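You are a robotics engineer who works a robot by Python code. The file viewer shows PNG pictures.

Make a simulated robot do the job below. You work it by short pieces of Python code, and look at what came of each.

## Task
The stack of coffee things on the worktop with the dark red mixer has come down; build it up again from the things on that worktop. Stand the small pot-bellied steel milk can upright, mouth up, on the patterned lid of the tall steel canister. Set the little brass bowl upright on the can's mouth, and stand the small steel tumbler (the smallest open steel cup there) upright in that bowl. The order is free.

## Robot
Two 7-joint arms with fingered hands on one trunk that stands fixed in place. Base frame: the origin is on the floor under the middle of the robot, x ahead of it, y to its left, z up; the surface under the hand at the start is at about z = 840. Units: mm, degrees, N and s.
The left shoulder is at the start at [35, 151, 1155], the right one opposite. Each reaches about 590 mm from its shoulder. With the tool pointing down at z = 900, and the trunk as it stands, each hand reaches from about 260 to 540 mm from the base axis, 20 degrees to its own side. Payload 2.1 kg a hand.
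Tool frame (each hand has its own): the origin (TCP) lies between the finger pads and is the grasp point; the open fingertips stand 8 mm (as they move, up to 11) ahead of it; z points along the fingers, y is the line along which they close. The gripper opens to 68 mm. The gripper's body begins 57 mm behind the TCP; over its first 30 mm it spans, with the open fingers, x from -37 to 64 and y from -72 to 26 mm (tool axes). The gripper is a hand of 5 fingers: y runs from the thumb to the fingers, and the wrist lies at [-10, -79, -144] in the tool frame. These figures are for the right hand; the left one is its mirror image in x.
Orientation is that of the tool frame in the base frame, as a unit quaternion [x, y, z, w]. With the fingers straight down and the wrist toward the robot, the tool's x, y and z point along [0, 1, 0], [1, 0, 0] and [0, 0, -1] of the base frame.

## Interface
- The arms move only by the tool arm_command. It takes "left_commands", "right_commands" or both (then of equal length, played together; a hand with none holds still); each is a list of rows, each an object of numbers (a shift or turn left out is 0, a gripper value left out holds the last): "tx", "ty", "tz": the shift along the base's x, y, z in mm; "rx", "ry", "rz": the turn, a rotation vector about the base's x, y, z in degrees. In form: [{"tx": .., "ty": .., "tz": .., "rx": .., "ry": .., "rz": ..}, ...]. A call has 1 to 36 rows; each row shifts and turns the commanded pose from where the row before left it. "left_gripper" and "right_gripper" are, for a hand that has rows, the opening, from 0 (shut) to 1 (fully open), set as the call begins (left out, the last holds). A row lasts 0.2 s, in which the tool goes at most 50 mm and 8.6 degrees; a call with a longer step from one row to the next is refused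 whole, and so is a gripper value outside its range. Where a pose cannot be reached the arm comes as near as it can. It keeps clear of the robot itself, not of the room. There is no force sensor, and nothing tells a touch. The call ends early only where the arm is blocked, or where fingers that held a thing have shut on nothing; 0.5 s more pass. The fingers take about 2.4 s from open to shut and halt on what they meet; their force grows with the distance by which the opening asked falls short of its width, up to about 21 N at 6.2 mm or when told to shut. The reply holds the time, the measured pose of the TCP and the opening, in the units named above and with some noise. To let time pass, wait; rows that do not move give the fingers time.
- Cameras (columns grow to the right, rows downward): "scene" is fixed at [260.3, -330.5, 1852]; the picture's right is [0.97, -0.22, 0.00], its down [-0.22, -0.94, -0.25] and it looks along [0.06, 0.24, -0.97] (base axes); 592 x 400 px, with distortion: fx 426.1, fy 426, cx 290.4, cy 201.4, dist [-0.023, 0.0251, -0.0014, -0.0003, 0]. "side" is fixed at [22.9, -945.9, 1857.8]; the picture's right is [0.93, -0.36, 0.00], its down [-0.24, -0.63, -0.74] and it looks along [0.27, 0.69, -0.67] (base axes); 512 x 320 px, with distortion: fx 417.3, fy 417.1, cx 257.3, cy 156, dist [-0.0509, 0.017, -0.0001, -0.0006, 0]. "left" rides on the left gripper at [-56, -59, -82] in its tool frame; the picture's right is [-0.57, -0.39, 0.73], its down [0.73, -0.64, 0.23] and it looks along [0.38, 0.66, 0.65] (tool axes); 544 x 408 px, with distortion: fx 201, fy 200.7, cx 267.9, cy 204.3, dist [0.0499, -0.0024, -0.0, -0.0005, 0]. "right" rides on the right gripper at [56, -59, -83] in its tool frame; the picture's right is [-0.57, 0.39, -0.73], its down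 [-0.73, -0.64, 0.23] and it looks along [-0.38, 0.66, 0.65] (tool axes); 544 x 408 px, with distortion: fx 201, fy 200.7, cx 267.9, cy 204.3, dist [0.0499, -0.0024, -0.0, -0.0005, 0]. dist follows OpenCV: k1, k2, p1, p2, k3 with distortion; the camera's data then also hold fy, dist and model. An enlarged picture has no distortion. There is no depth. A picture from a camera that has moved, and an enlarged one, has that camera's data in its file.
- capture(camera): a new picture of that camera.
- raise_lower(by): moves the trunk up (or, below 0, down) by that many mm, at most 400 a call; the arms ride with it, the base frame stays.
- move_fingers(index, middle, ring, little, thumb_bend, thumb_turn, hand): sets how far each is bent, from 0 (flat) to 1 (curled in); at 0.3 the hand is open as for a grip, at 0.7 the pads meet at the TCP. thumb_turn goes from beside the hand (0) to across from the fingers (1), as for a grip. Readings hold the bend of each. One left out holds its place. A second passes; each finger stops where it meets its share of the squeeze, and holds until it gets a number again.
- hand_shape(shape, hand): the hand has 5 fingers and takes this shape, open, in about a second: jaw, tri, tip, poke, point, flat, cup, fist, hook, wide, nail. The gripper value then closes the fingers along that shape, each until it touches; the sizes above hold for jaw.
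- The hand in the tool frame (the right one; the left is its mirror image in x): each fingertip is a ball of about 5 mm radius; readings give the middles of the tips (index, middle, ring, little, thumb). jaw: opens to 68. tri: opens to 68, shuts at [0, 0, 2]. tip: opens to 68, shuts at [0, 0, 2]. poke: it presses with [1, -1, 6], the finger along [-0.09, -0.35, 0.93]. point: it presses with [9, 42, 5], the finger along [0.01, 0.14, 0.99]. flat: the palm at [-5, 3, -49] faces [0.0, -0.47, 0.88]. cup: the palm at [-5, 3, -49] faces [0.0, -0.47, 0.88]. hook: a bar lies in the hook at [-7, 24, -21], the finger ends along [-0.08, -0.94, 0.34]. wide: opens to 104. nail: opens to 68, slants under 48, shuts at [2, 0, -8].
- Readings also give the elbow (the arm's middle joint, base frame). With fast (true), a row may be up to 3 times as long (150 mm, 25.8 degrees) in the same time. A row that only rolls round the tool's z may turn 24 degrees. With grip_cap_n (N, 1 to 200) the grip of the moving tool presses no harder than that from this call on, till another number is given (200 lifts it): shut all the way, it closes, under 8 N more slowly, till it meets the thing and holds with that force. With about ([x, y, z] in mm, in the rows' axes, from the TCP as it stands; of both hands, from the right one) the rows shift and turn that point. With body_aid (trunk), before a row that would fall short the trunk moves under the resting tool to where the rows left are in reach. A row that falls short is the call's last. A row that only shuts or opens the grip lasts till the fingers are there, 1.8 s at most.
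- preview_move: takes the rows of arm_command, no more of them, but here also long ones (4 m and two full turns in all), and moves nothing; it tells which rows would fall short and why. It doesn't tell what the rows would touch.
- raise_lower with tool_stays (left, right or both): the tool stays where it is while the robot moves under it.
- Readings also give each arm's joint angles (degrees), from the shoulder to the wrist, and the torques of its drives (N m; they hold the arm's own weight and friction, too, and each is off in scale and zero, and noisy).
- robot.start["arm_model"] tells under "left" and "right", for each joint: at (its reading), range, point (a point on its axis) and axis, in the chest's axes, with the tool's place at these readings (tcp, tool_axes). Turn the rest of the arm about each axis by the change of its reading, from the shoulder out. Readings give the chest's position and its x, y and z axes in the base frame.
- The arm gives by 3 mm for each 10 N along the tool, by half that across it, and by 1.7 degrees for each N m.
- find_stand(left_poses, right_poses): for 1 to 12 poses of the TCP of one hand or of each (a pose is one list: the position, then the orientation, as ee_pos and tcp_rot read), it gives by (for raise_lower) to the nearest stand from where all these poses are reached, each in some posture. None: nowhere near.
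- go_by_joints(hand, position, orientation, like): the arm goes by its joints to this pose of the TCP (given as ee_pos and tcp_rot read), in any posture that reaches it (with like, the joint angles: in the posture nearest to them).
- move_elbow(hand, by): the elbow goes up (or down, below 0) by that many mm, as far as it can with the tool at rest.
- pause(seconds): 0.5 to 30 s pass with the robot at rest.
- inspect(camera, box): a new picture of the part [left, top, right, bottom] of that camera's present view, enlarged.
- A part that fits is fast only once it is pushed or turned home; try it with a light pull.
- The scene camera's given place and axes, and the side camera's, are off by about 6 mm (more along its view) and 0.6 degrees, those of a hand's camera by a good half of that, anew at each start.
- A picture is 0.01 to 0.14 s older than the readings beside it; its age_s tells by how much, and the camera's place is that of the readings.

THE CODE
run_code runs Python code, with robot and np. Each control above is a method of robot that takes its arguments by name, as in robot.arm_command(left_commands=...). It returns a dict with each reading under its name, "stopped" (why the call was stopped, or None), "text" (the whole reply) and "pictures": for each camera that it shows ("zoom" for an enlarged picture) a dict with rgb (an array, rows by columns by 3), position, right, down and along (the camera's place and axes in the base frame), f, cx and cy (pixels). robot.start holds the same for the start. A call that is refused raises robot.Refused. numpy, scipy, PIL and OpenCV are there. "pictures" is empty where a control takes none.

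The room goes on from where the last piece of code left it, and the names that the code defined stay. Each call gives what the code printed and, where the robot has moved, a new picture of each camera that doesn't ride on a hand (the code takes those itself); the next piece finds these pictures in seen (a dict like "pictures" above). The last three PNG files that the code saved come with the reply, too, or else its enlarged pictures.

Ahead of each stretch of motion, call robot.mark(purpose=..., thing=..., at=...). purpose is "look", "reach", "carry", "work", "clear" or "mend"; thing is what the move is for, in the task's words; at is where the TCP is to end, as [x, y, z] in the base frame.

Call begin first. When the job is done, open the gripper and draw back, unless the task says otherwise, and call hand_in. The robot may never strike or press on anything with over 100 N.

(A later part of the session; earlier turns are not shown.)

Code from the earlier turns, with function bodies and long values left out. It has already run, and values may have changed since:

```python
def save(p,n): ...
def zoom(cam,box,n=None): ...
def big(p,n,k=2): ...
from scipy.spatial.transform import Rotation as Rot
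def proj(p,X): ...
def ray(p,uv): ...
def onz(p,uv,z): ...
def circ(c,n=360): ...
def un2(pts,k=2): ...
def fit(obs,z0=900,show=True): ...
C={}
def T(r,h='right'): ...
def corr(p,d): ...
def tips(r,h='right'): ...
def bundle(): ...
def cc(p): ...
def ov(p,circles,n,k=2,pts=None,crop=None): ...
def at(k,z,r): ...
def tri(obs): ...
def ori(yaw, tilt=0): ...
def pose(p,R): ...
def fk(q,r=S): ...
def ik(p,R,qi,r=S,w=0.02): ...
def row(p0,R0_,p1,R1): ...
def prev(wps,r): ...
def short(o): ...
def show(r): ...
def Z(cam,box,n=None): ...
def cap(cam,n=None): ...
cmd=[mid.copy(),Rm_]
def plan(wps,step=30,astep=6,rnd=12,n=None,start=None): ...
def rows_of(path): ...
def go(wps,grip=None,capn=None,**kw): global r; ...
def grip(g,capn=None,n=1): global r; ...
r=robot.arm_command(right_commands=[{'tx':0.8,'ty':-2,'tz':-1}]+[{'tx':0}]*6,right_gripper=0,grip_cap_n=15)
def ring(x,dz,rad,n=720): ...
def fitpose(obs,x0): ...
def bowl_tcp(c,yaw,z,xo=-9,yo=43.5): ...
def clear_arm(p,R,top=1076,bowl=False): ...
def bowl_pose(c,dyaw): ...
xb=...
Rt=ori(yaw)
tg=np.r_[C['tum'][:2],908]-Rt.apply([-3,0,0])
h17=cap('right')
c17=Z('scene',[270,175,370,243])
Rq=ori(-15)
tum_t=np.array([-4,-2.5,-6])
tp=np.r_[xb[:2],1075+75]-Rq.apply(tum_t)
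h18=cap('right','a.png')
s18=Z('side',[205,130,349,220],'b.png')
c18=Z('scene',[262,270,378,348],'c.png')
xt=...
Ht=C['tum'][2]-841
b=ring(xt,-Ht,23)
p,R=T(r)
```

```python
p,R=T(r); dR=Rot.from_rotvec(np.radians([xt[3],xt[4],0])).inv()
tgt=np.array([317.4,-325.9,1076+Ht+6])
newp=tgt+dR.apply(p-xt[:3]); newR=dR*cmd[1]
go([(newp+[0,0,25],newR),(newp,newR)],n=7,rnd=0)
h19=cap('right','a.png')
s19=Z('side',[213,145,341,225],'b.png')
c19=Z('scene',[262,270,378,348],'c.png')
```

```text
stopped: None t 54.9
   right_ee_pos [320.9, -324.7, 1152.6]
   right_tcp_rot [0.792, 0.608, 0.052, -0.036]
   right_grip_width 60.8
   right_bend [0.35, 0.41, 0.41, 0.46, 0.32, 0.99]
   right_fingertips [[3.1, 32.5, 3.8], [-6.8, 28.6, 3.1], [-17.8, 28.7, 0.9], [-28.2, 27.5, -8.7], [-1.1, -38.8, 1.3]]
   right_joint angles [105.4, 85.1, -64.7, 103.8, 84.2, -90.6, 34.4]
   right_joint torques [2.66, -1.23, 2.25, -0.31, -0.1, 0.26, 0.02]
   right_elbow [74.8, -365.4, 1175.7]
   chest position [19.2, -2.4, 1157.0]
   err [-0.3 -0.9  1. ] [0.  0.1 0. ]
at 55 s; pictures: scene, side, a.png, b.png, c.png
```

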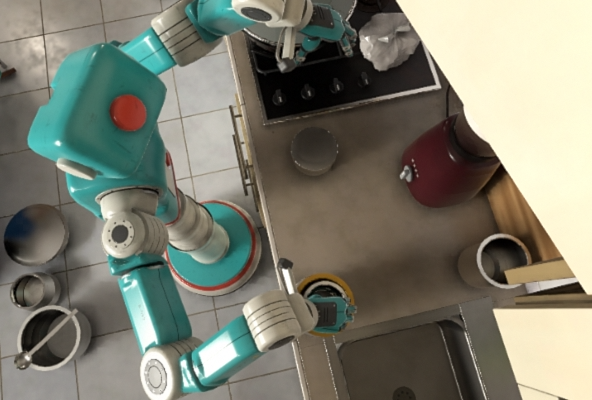

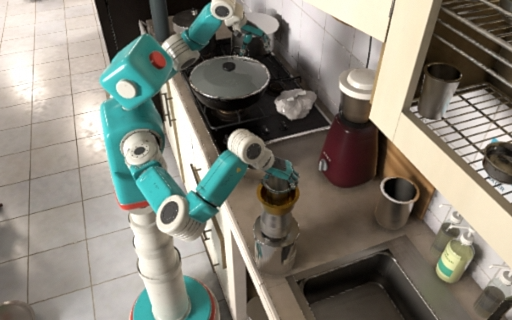

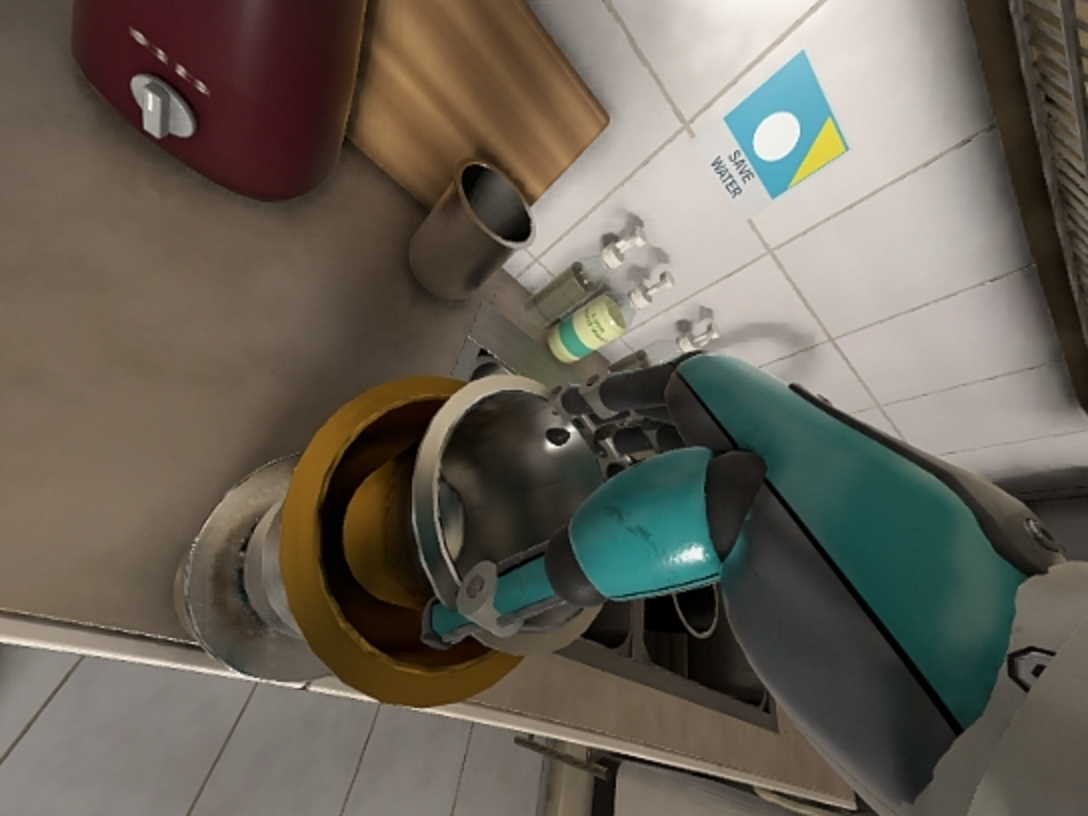

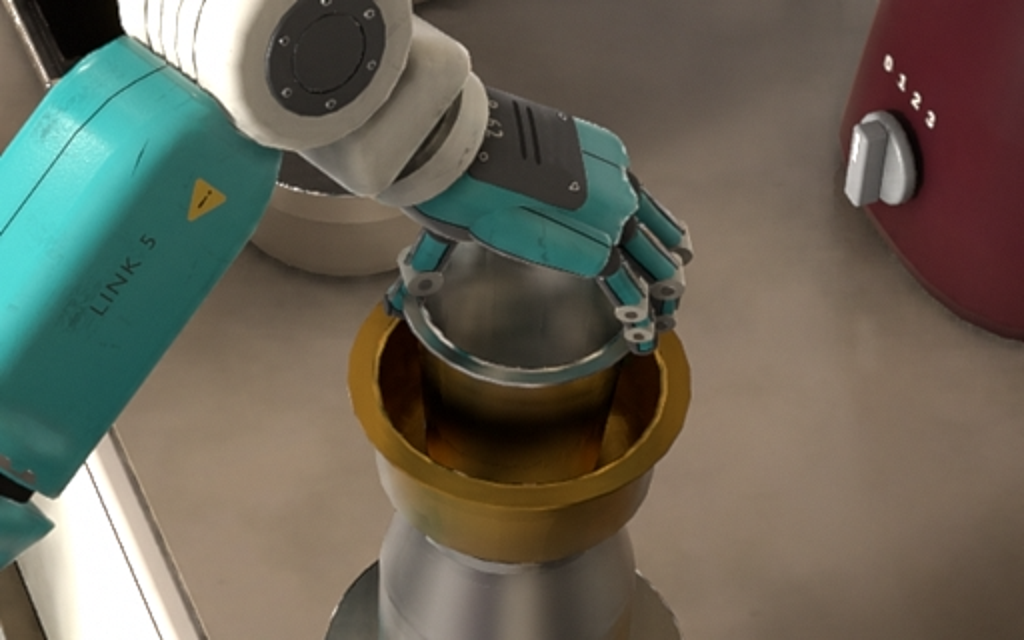

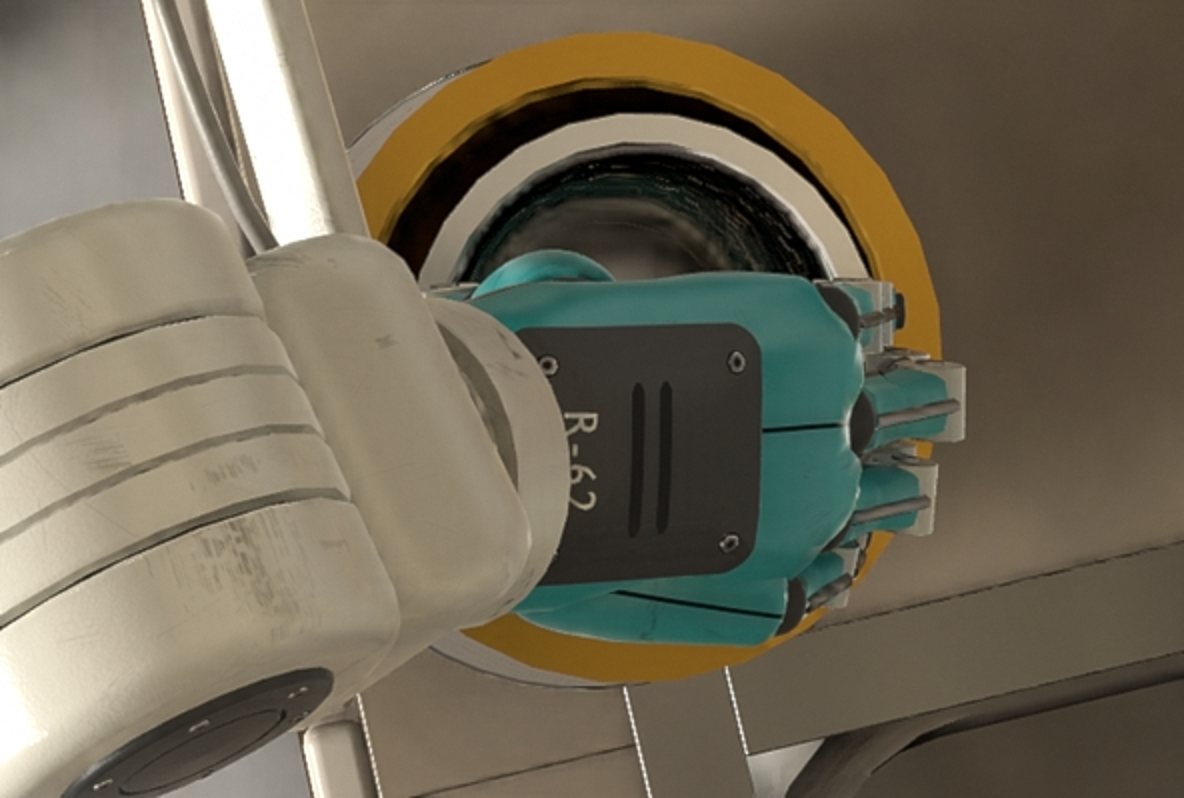

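```python
xt=fitpose([(h19,[(411,500),(510,375),(535,655),(450,398),(585,630),(432,585)],0,36.7),(s19,[(520,387),(440,357),(600,369),(405,312)],0,36.7),(c19,[(650,113),(418,282),(869,280),(520,148),(785,160),(460,205)],0,36.7),
   (h19,[(342,530),(370,592)],-70,27.5)],[318,-327,1157,0,0])
b=ring(xt,-Ht,23); print('bottom',b.mean(0),b[:,2].min())
bm=b.mean(0)
if np.hypot(*xt[3:])<3.5 and np.linalg.norm(bm[:2]-tgt[:2])<5 and 3<bm[2]-1076<10:
    d=np.r_[(tgt[:2]-bm[:2])*0.6,1075-bm[2]]; print(d)
    go([(cmd[0]+d,cmd[1])],n=4)
h20=cap('right','a.png')
s20=Z('side',[213,145,341,225],'b.png')
c20=Z('scene',[262,270,378,348],'c.png')
```

```text
pose [ 3.1700e+02 -3.2760e+02  1.1572e+03  1.4000e+00 -6.0000e-01] res [-0.1 -1.   0.2 -0.9  0.4 -0.1  0.8 -0.3 -0.  -0.4  1.   0.3  0.3  0.7
  1.1  0.2 -0.2 -0.2]
bottom [ 317.8231488  -325.84947187 1082.32552731] 1081.7310807942774
[-0.25388928 -0.03031688 -7.32552731]
stopped: None t 56.0
   right_ee_pos [320.3, -323.9, 1148.0]
   right_tcp_rot [0.791, 0.608, 0.053, -0.034]
   right_grip_width 60.2
   right_bend [0.35, 0.41, 0.42, 0.46, 0.31, 0.98]
   right_fingertips [[3.1, 32.5, 3.8], [-6.8, 28.6, 3.1], [-17.8, 28.7, 0.9], [-28.2, 27.5, -8.7], [1.2, -38.4, 0.5]]
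   right_joint angles [104.3, 86.1, -65.2, 104.6, 84.1, -88.8, 34.4]
   right_joint torques [0.78, -0.66, 0.51, -0.48, 0.02, -0.55, -0.07]
   right_elbow [66.4, -367.3, 1173.4]
   chest position [18.1, -0.5, 1157.4]
   err [-0.7 -0.   3.7] [-0.1 -0.1  0.1]
at 56 s; pictures: scene, side, a.png, b.png, c.png
```

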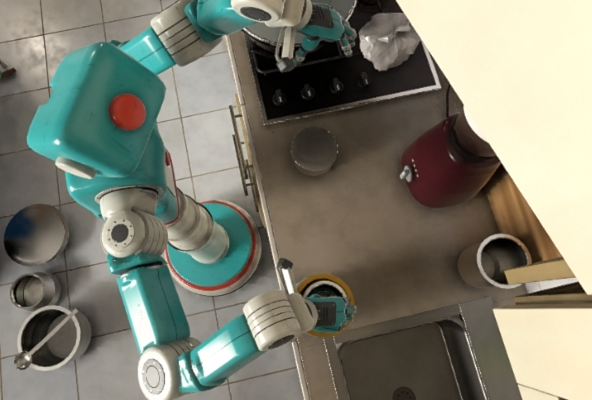

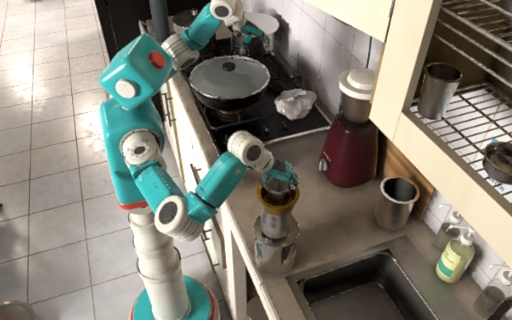

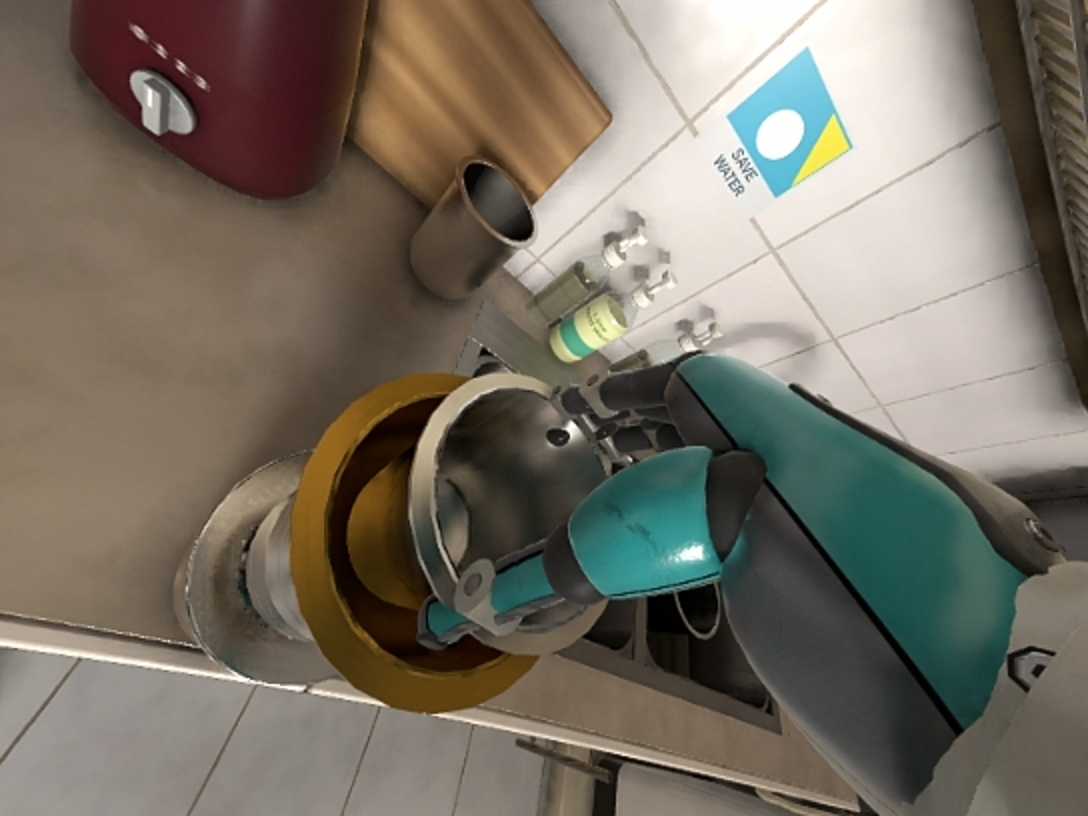

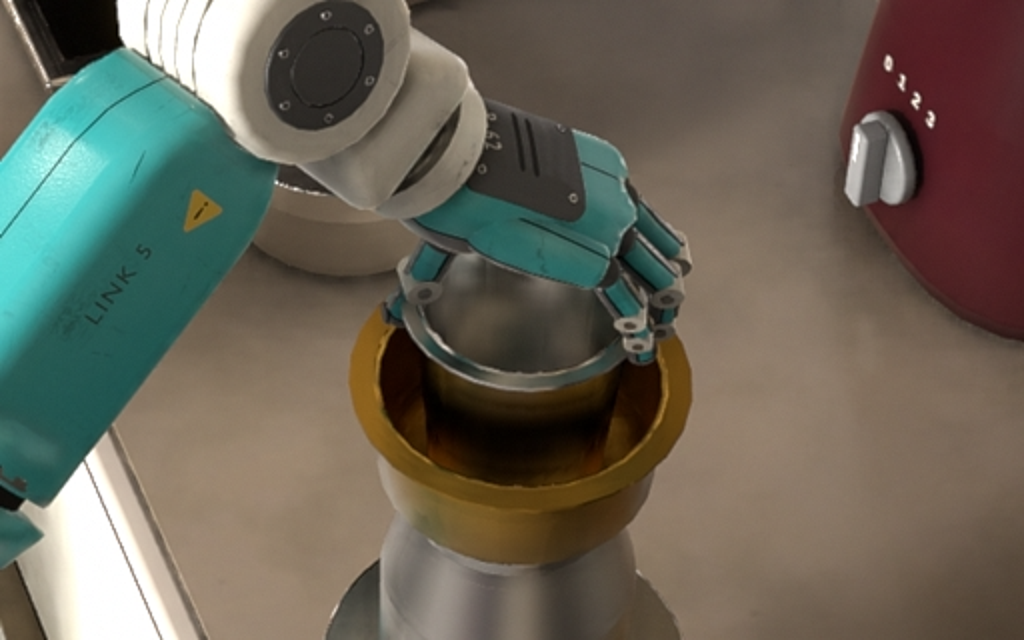

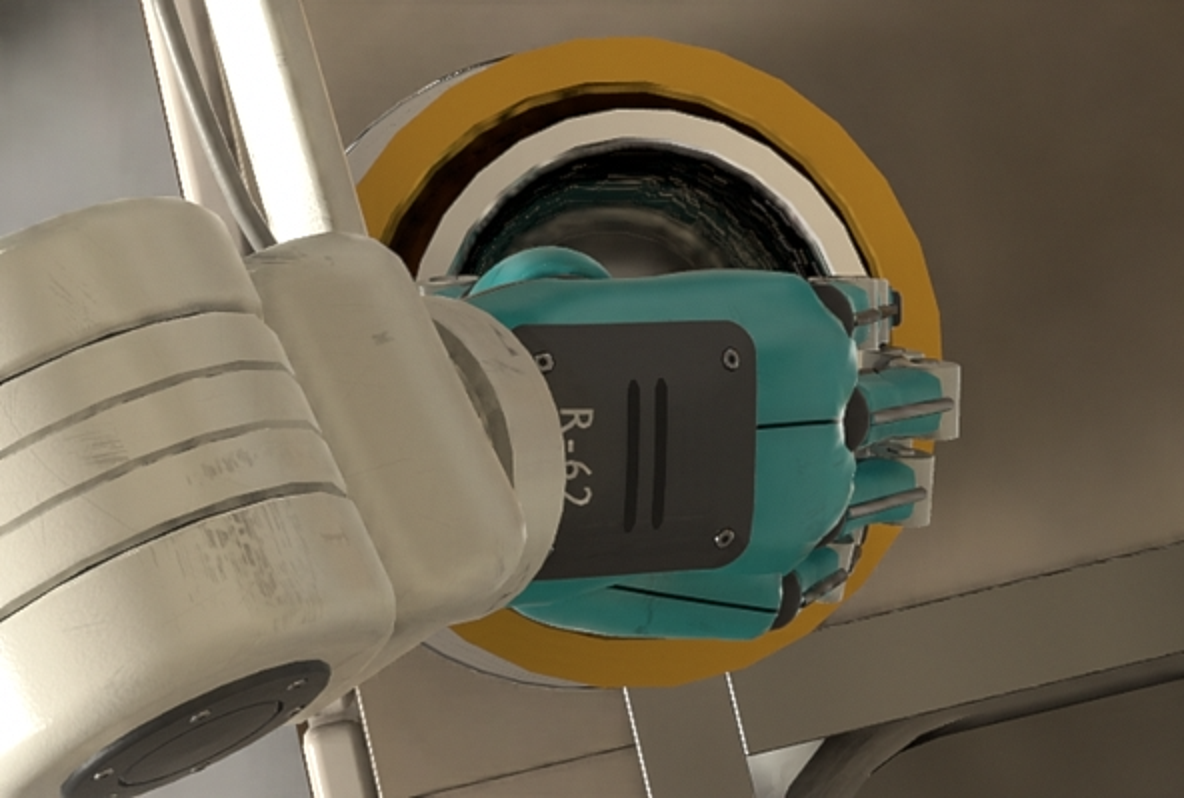

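```python
robot.mark(purpose="clear",thing="small steel tumbler",at=[283.,-270.,1268.])
r=robot.arm_command(right_commands=[{'tz':3.2}]); cmd[0]=cmd[0]+[0,0,3.2]; show(r)
grip(0.92)
h21=cap('right','a.png')
s21=Z('side',[213,145,341,225],'b.png')
c21=Z('scene',[262,270,378,348],'c.png')
```

```text
stopped: None t 56.7
   right_ee_pos [322.2, -324.1, 1147.6]
   right_tcp_rot [0.791, 0.608, 0.053, -0.035]
   right_grip_width 60.2
   right_bend [0.35, 0.41, 0.42, 0.46, 0.31, 0.98]
   right_fingertips [[3.1, 32.5, 3.8], [-6.8, 28.6, 3.1], [-17.8, 28.7, 0.9], [-28.2, 27.5, -8.7], [1.2, -38.4, 0.5]]
   right_joint angles [104.5, 85.6, -65.0, 104.3, 84.1, -89.4, 34.5]
   right_joint torques [2.64, -1.01, 2.22, 0.04, -0.03, 0.07, 0.06]
   right_elbow [72.3, -365.3, 1173.4]
   chest position [19.0, -2.3, 1155.7]
stopped: None t 57.9
   right_ee_pos [322.0, -323.9, 1147.5]
   right_tcp_rot [0.792, 0.608, 0.051, -0.035]
   right_grip_width 94.7
   right_bend [0.16, 0.18, 0.16, 0.05, 0.0, 1.0]
   right_fingertips [[4.9, 52.7, -5.6], [-7.1, 52.3, -6.5], [-18.0, 51.9, -8.0], [-29.0, 48.6, -22.6], [0.1, -53.3, -7.2]]
   right_joint angles [104.5, 85.7, -65.0, 104.5, 84.2, -89.4, 34.6]
   right_joint torques [2.63, -0.96, 2.32, -0.02, -0.07, 0.22, 0.04]
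   right_elbow [72.3, -365.3, 1173.4]
   chest position [19.2, -2.5, 1155.7]
at 58 s; pictures: scene, side, a.png, b.png, c.png
```

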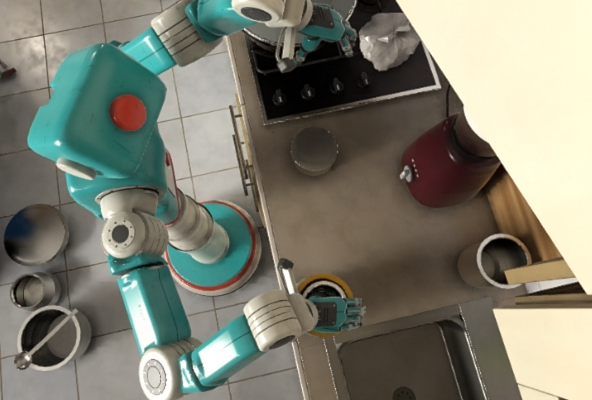

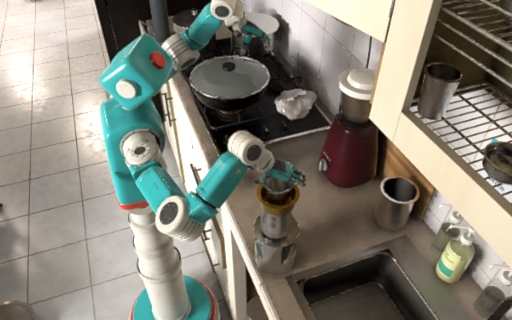

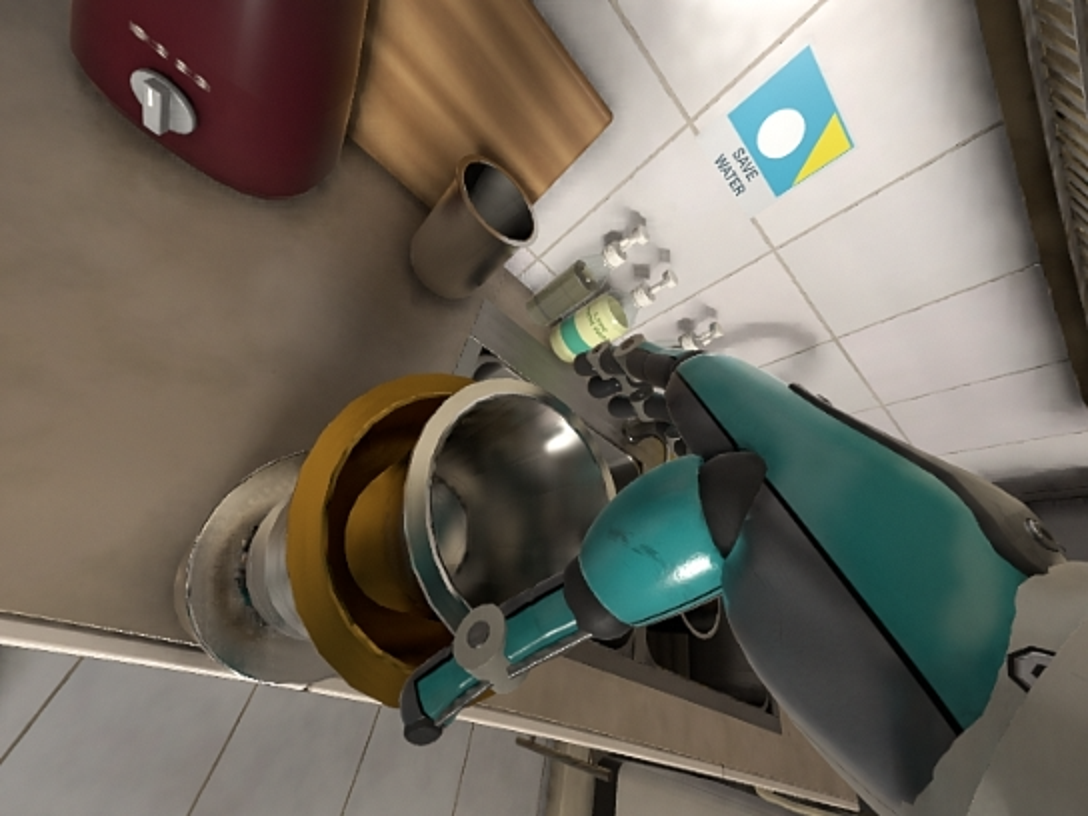

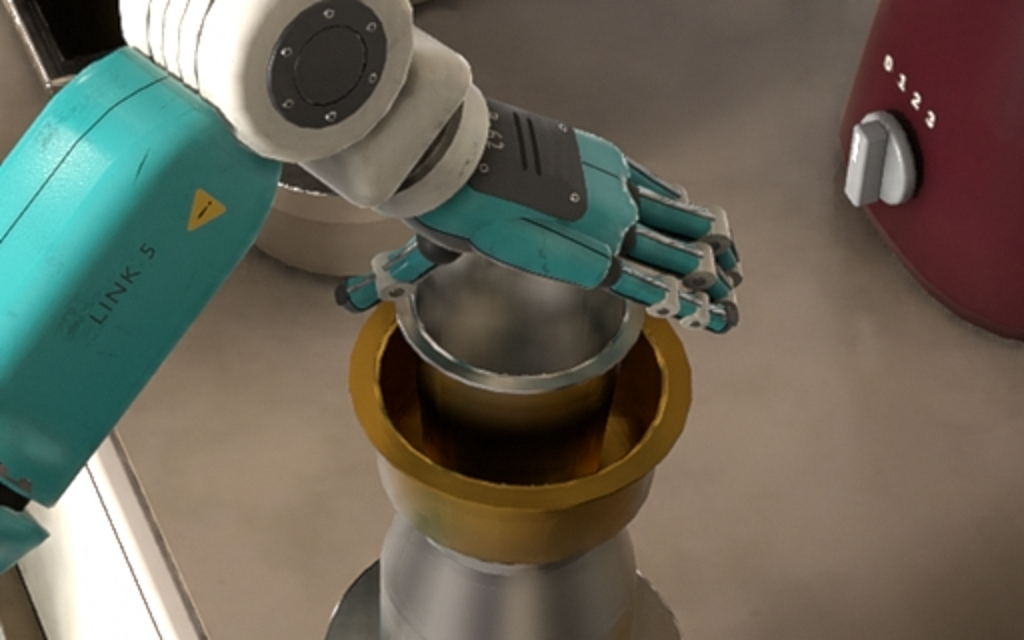

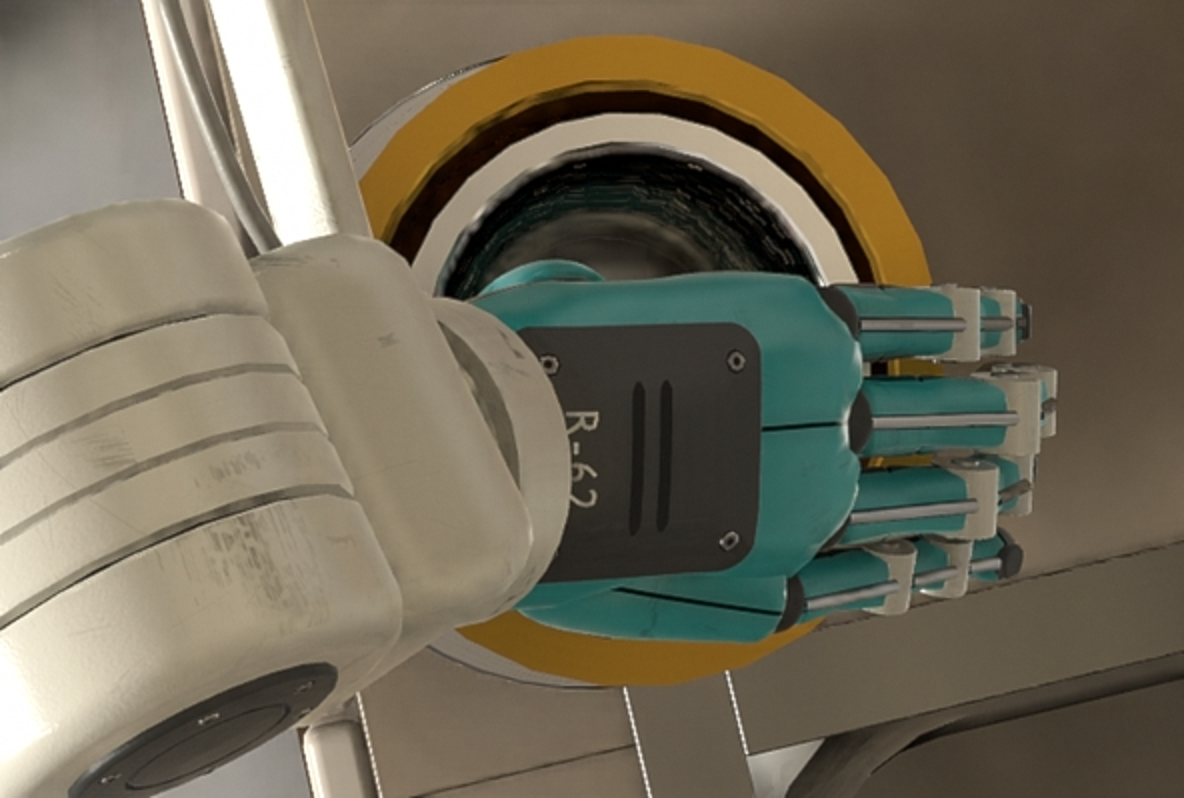

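```python
end=np.array([250.,-250.,1260.])
robot.mark(purpose="clear",thing="small steel tumbler",at=[float(v) for v in end])
go([(cmd[0]+[0,0,55],cmd[1]),(end,ori(-5))],grip=1.0,step=28,rnd=10)
h22=cap('right','a.png')
s22=Z('side',[180,155,380,280],'b.png')
c22=Z('scene',[262,270,378,348],'c.png')
```

```text
stopped: None t 60.3
   right_ee_pos [250.7, -249.9, 1259.9]
   right_tcp_rot [0.739, 0.674, 0.001, 0.0]
   right_grip_width 103.1
   right_bend [0.11, 0.14, 0.1, 0.0, 0.0, 1.0]
   right_fingertips [[4.3, 55.8, -9.8], [-7.0, 57.2, -8.7], [-19.0, 56.8, -12.7], [-29.8, 52.4, -25.9], [0.4, -55.4, -9.7]]
   right_joint angles [147.7, 68.5, -79.6, 103.9, 100.3, -115.5, 41.7]
   right_joint torques [1.86, -3.69, 1.54, -0.96, -0.14, 0.21, 0.02]
   right_elbow [94.3, -346.7, 1240.5]
   chest position [19.0, -2.1, 1155.7]
   err [ 0.7  0.1 -0.1] [ 0.1 -0.1 -0.3]
at 60 s; pictures: scene, side, a.png, b.png, c.png
```

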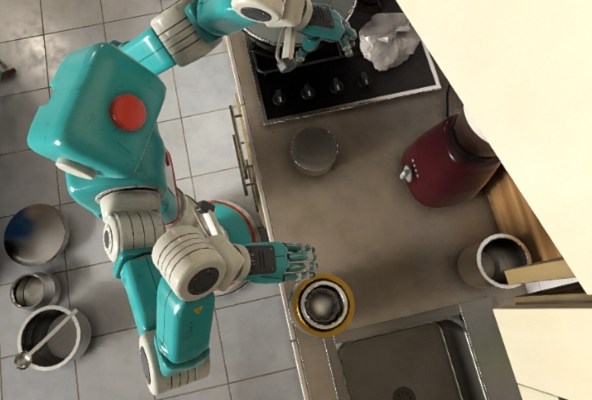

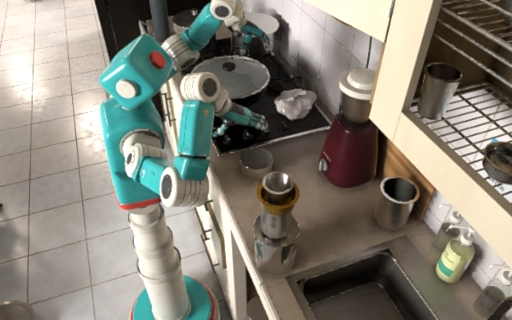

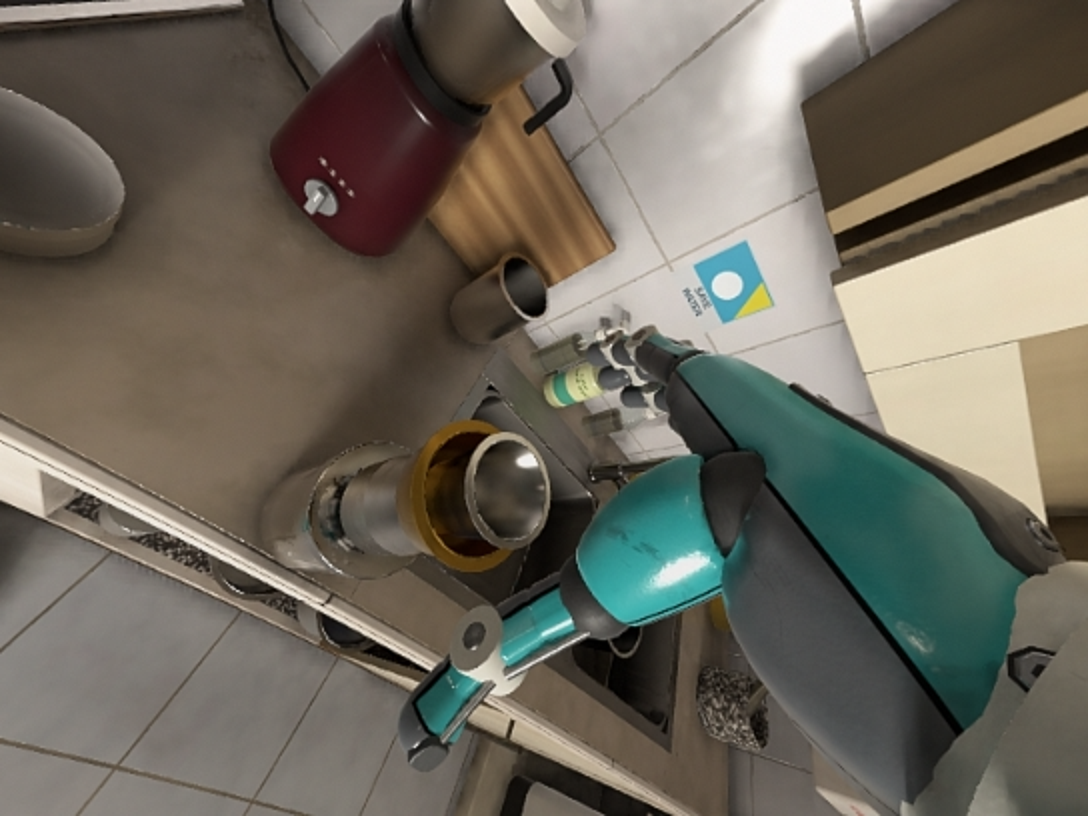

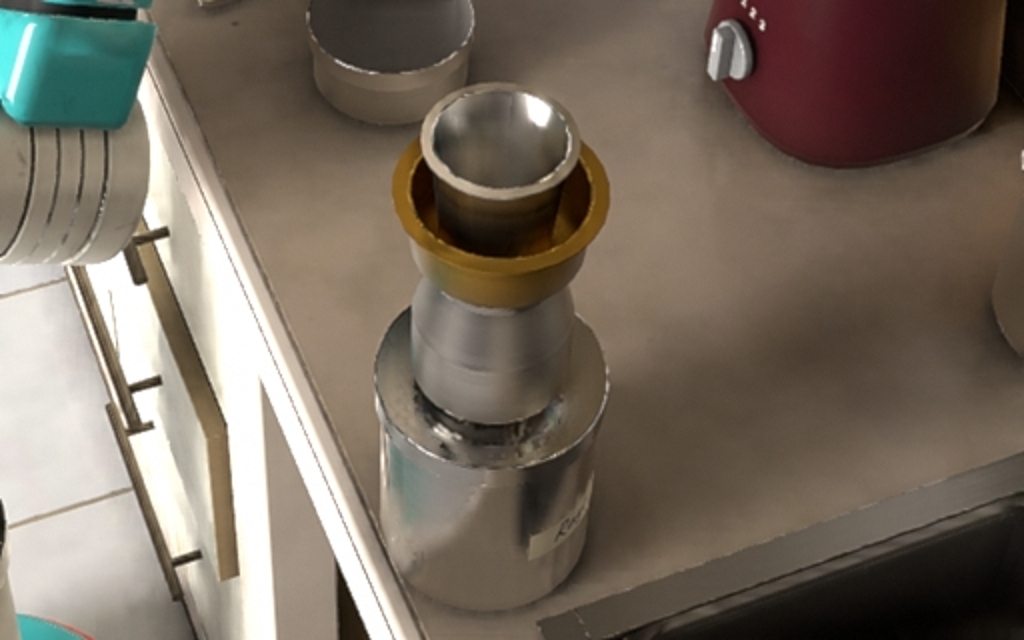

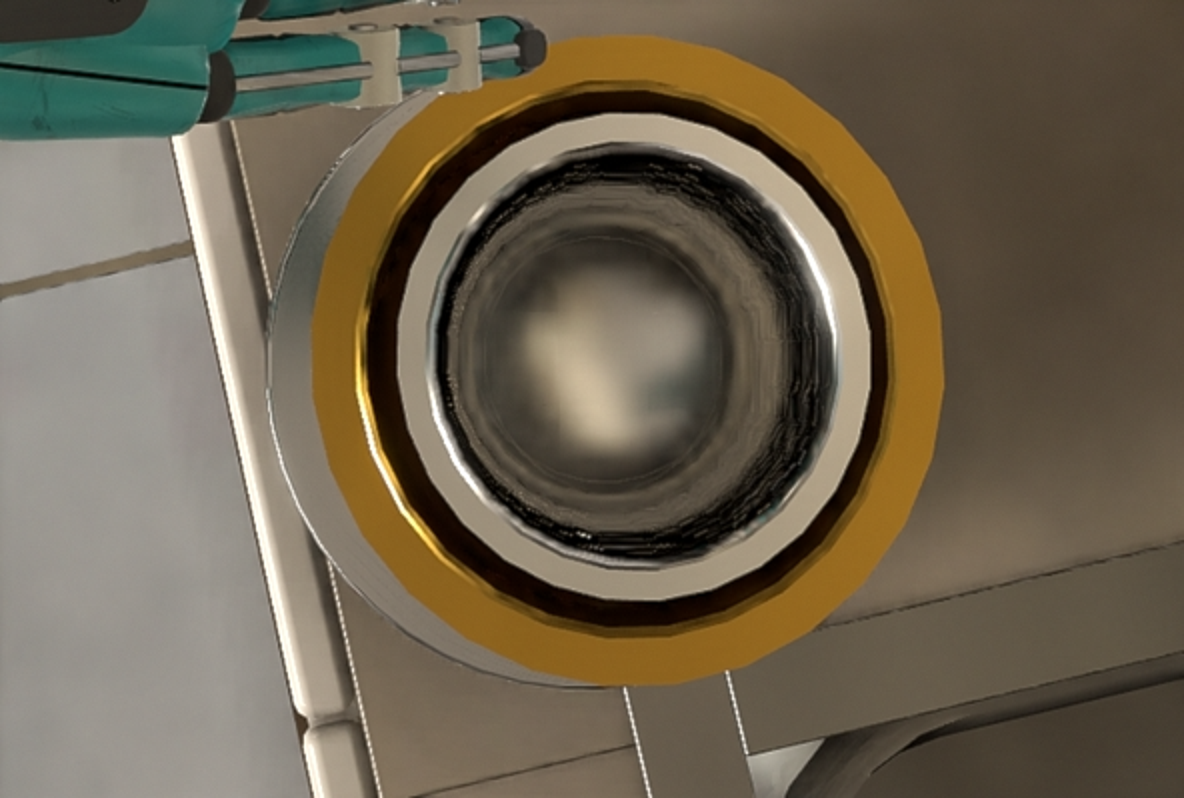

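```python
xt=fitpose([(h22,[(464,485),(505,432),(551,493),(508,549)],0,36.7),(s22,[(420,140),(500,83),(581,142),(500,200)],0,36.7),(c22,[(397,355),(635,112),(872,358),(635,602)],0,36.7)],[318,-327,1153,0,0])
xb=fitpose([(h22,[(410,495),(475,420),(468,572)],0,51.7),(s22,[(391,188),(610,192),(500,273)],0,51.7),(c22,[(312,365),(630,35),(944,365),(635,686)],0,51.7)],[318,-327,1117,0,0])
print('can',C['can2'],'lid',C['lid'])
f=cap('scene'); ov(f,[C['tin'],C['lid']],'a.png')
```

```text
pose [ 3.162e+02 -3.265e+02  1.153e+03 -4.000e-01 -3.800e+00] res [-0.4  0.4  0.3 -0.8  0.8 -0.4  0.2  0.4  0.4  0.5 -0.2  0.2]
pose [ 3.1770e+02 -3.2610e+02  1.1183e+03  2.0000e-01 -1.0000e-01] res [ 0.   0.1 -0.5  0.3 -0.1  0.  -0.1 -0.3 -0.1  0.2]
can [ 316.64815973 -326.5532687  1073.92538204   35.89647184] lid [ 318.25154388 -326.34511907  978.82387864   60.50822999]
at 60 s; pictures: a.png
```

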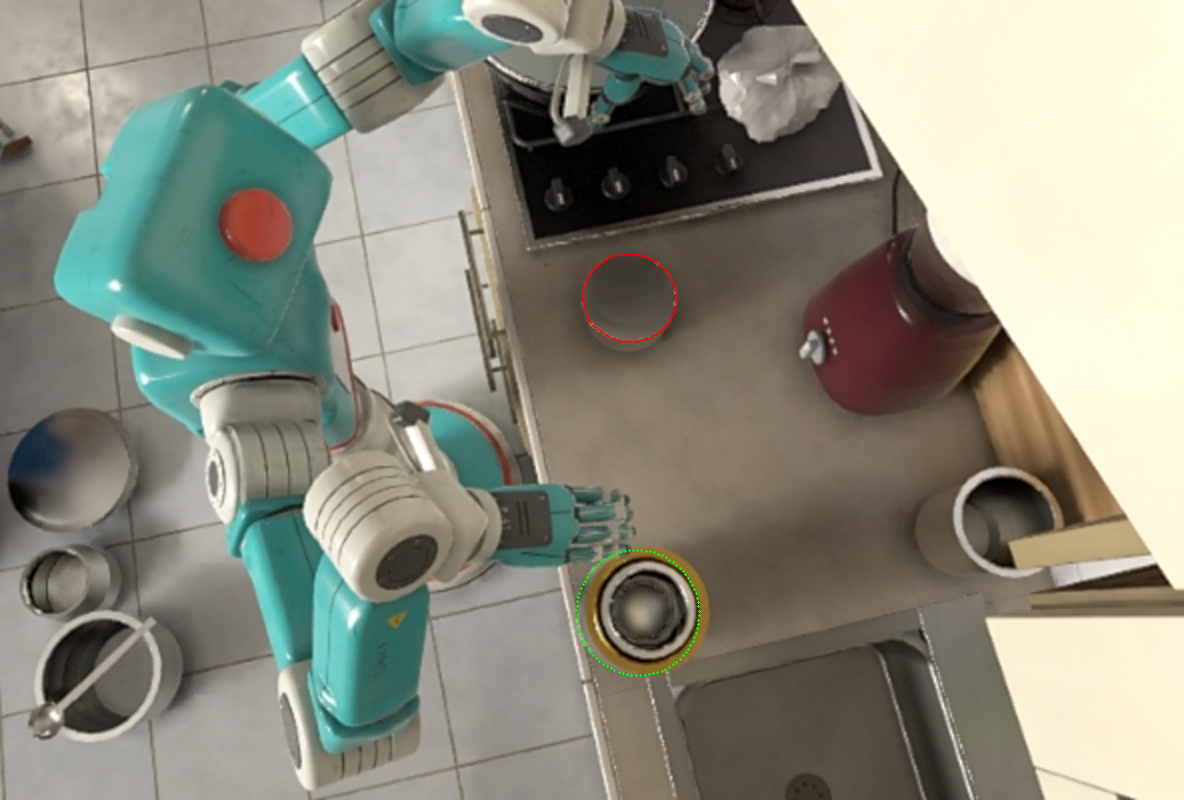

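```python
X=onz(cc(c22),un2([(485,360),(722,360),(604,238),(604,482)]),1080); fl=X.mean(0); print(fl,np.linalg.norm(X-fl,axis=1))
rm=onz(cc(c22),un2([(397,355),(635,112),(872,358),(635,602)]),1153).mean(0); print(rm,'tilt deg',np.degrees(np.arctan(np.linalg.norm((rm-fl)[:2])/73)))
```

```text
[ 316.35356583 -326.4284118  1080.        ] [20.40926427 20.3210011  20.44271686 20.30286329]
[ 316.00379616 -326.46472286 1153.        ] tilt deg 0.2759982375155504
at 60 s; pictures: none, as the robot has not moved
```

Request:
hand_in()

```text
Handed in.
```

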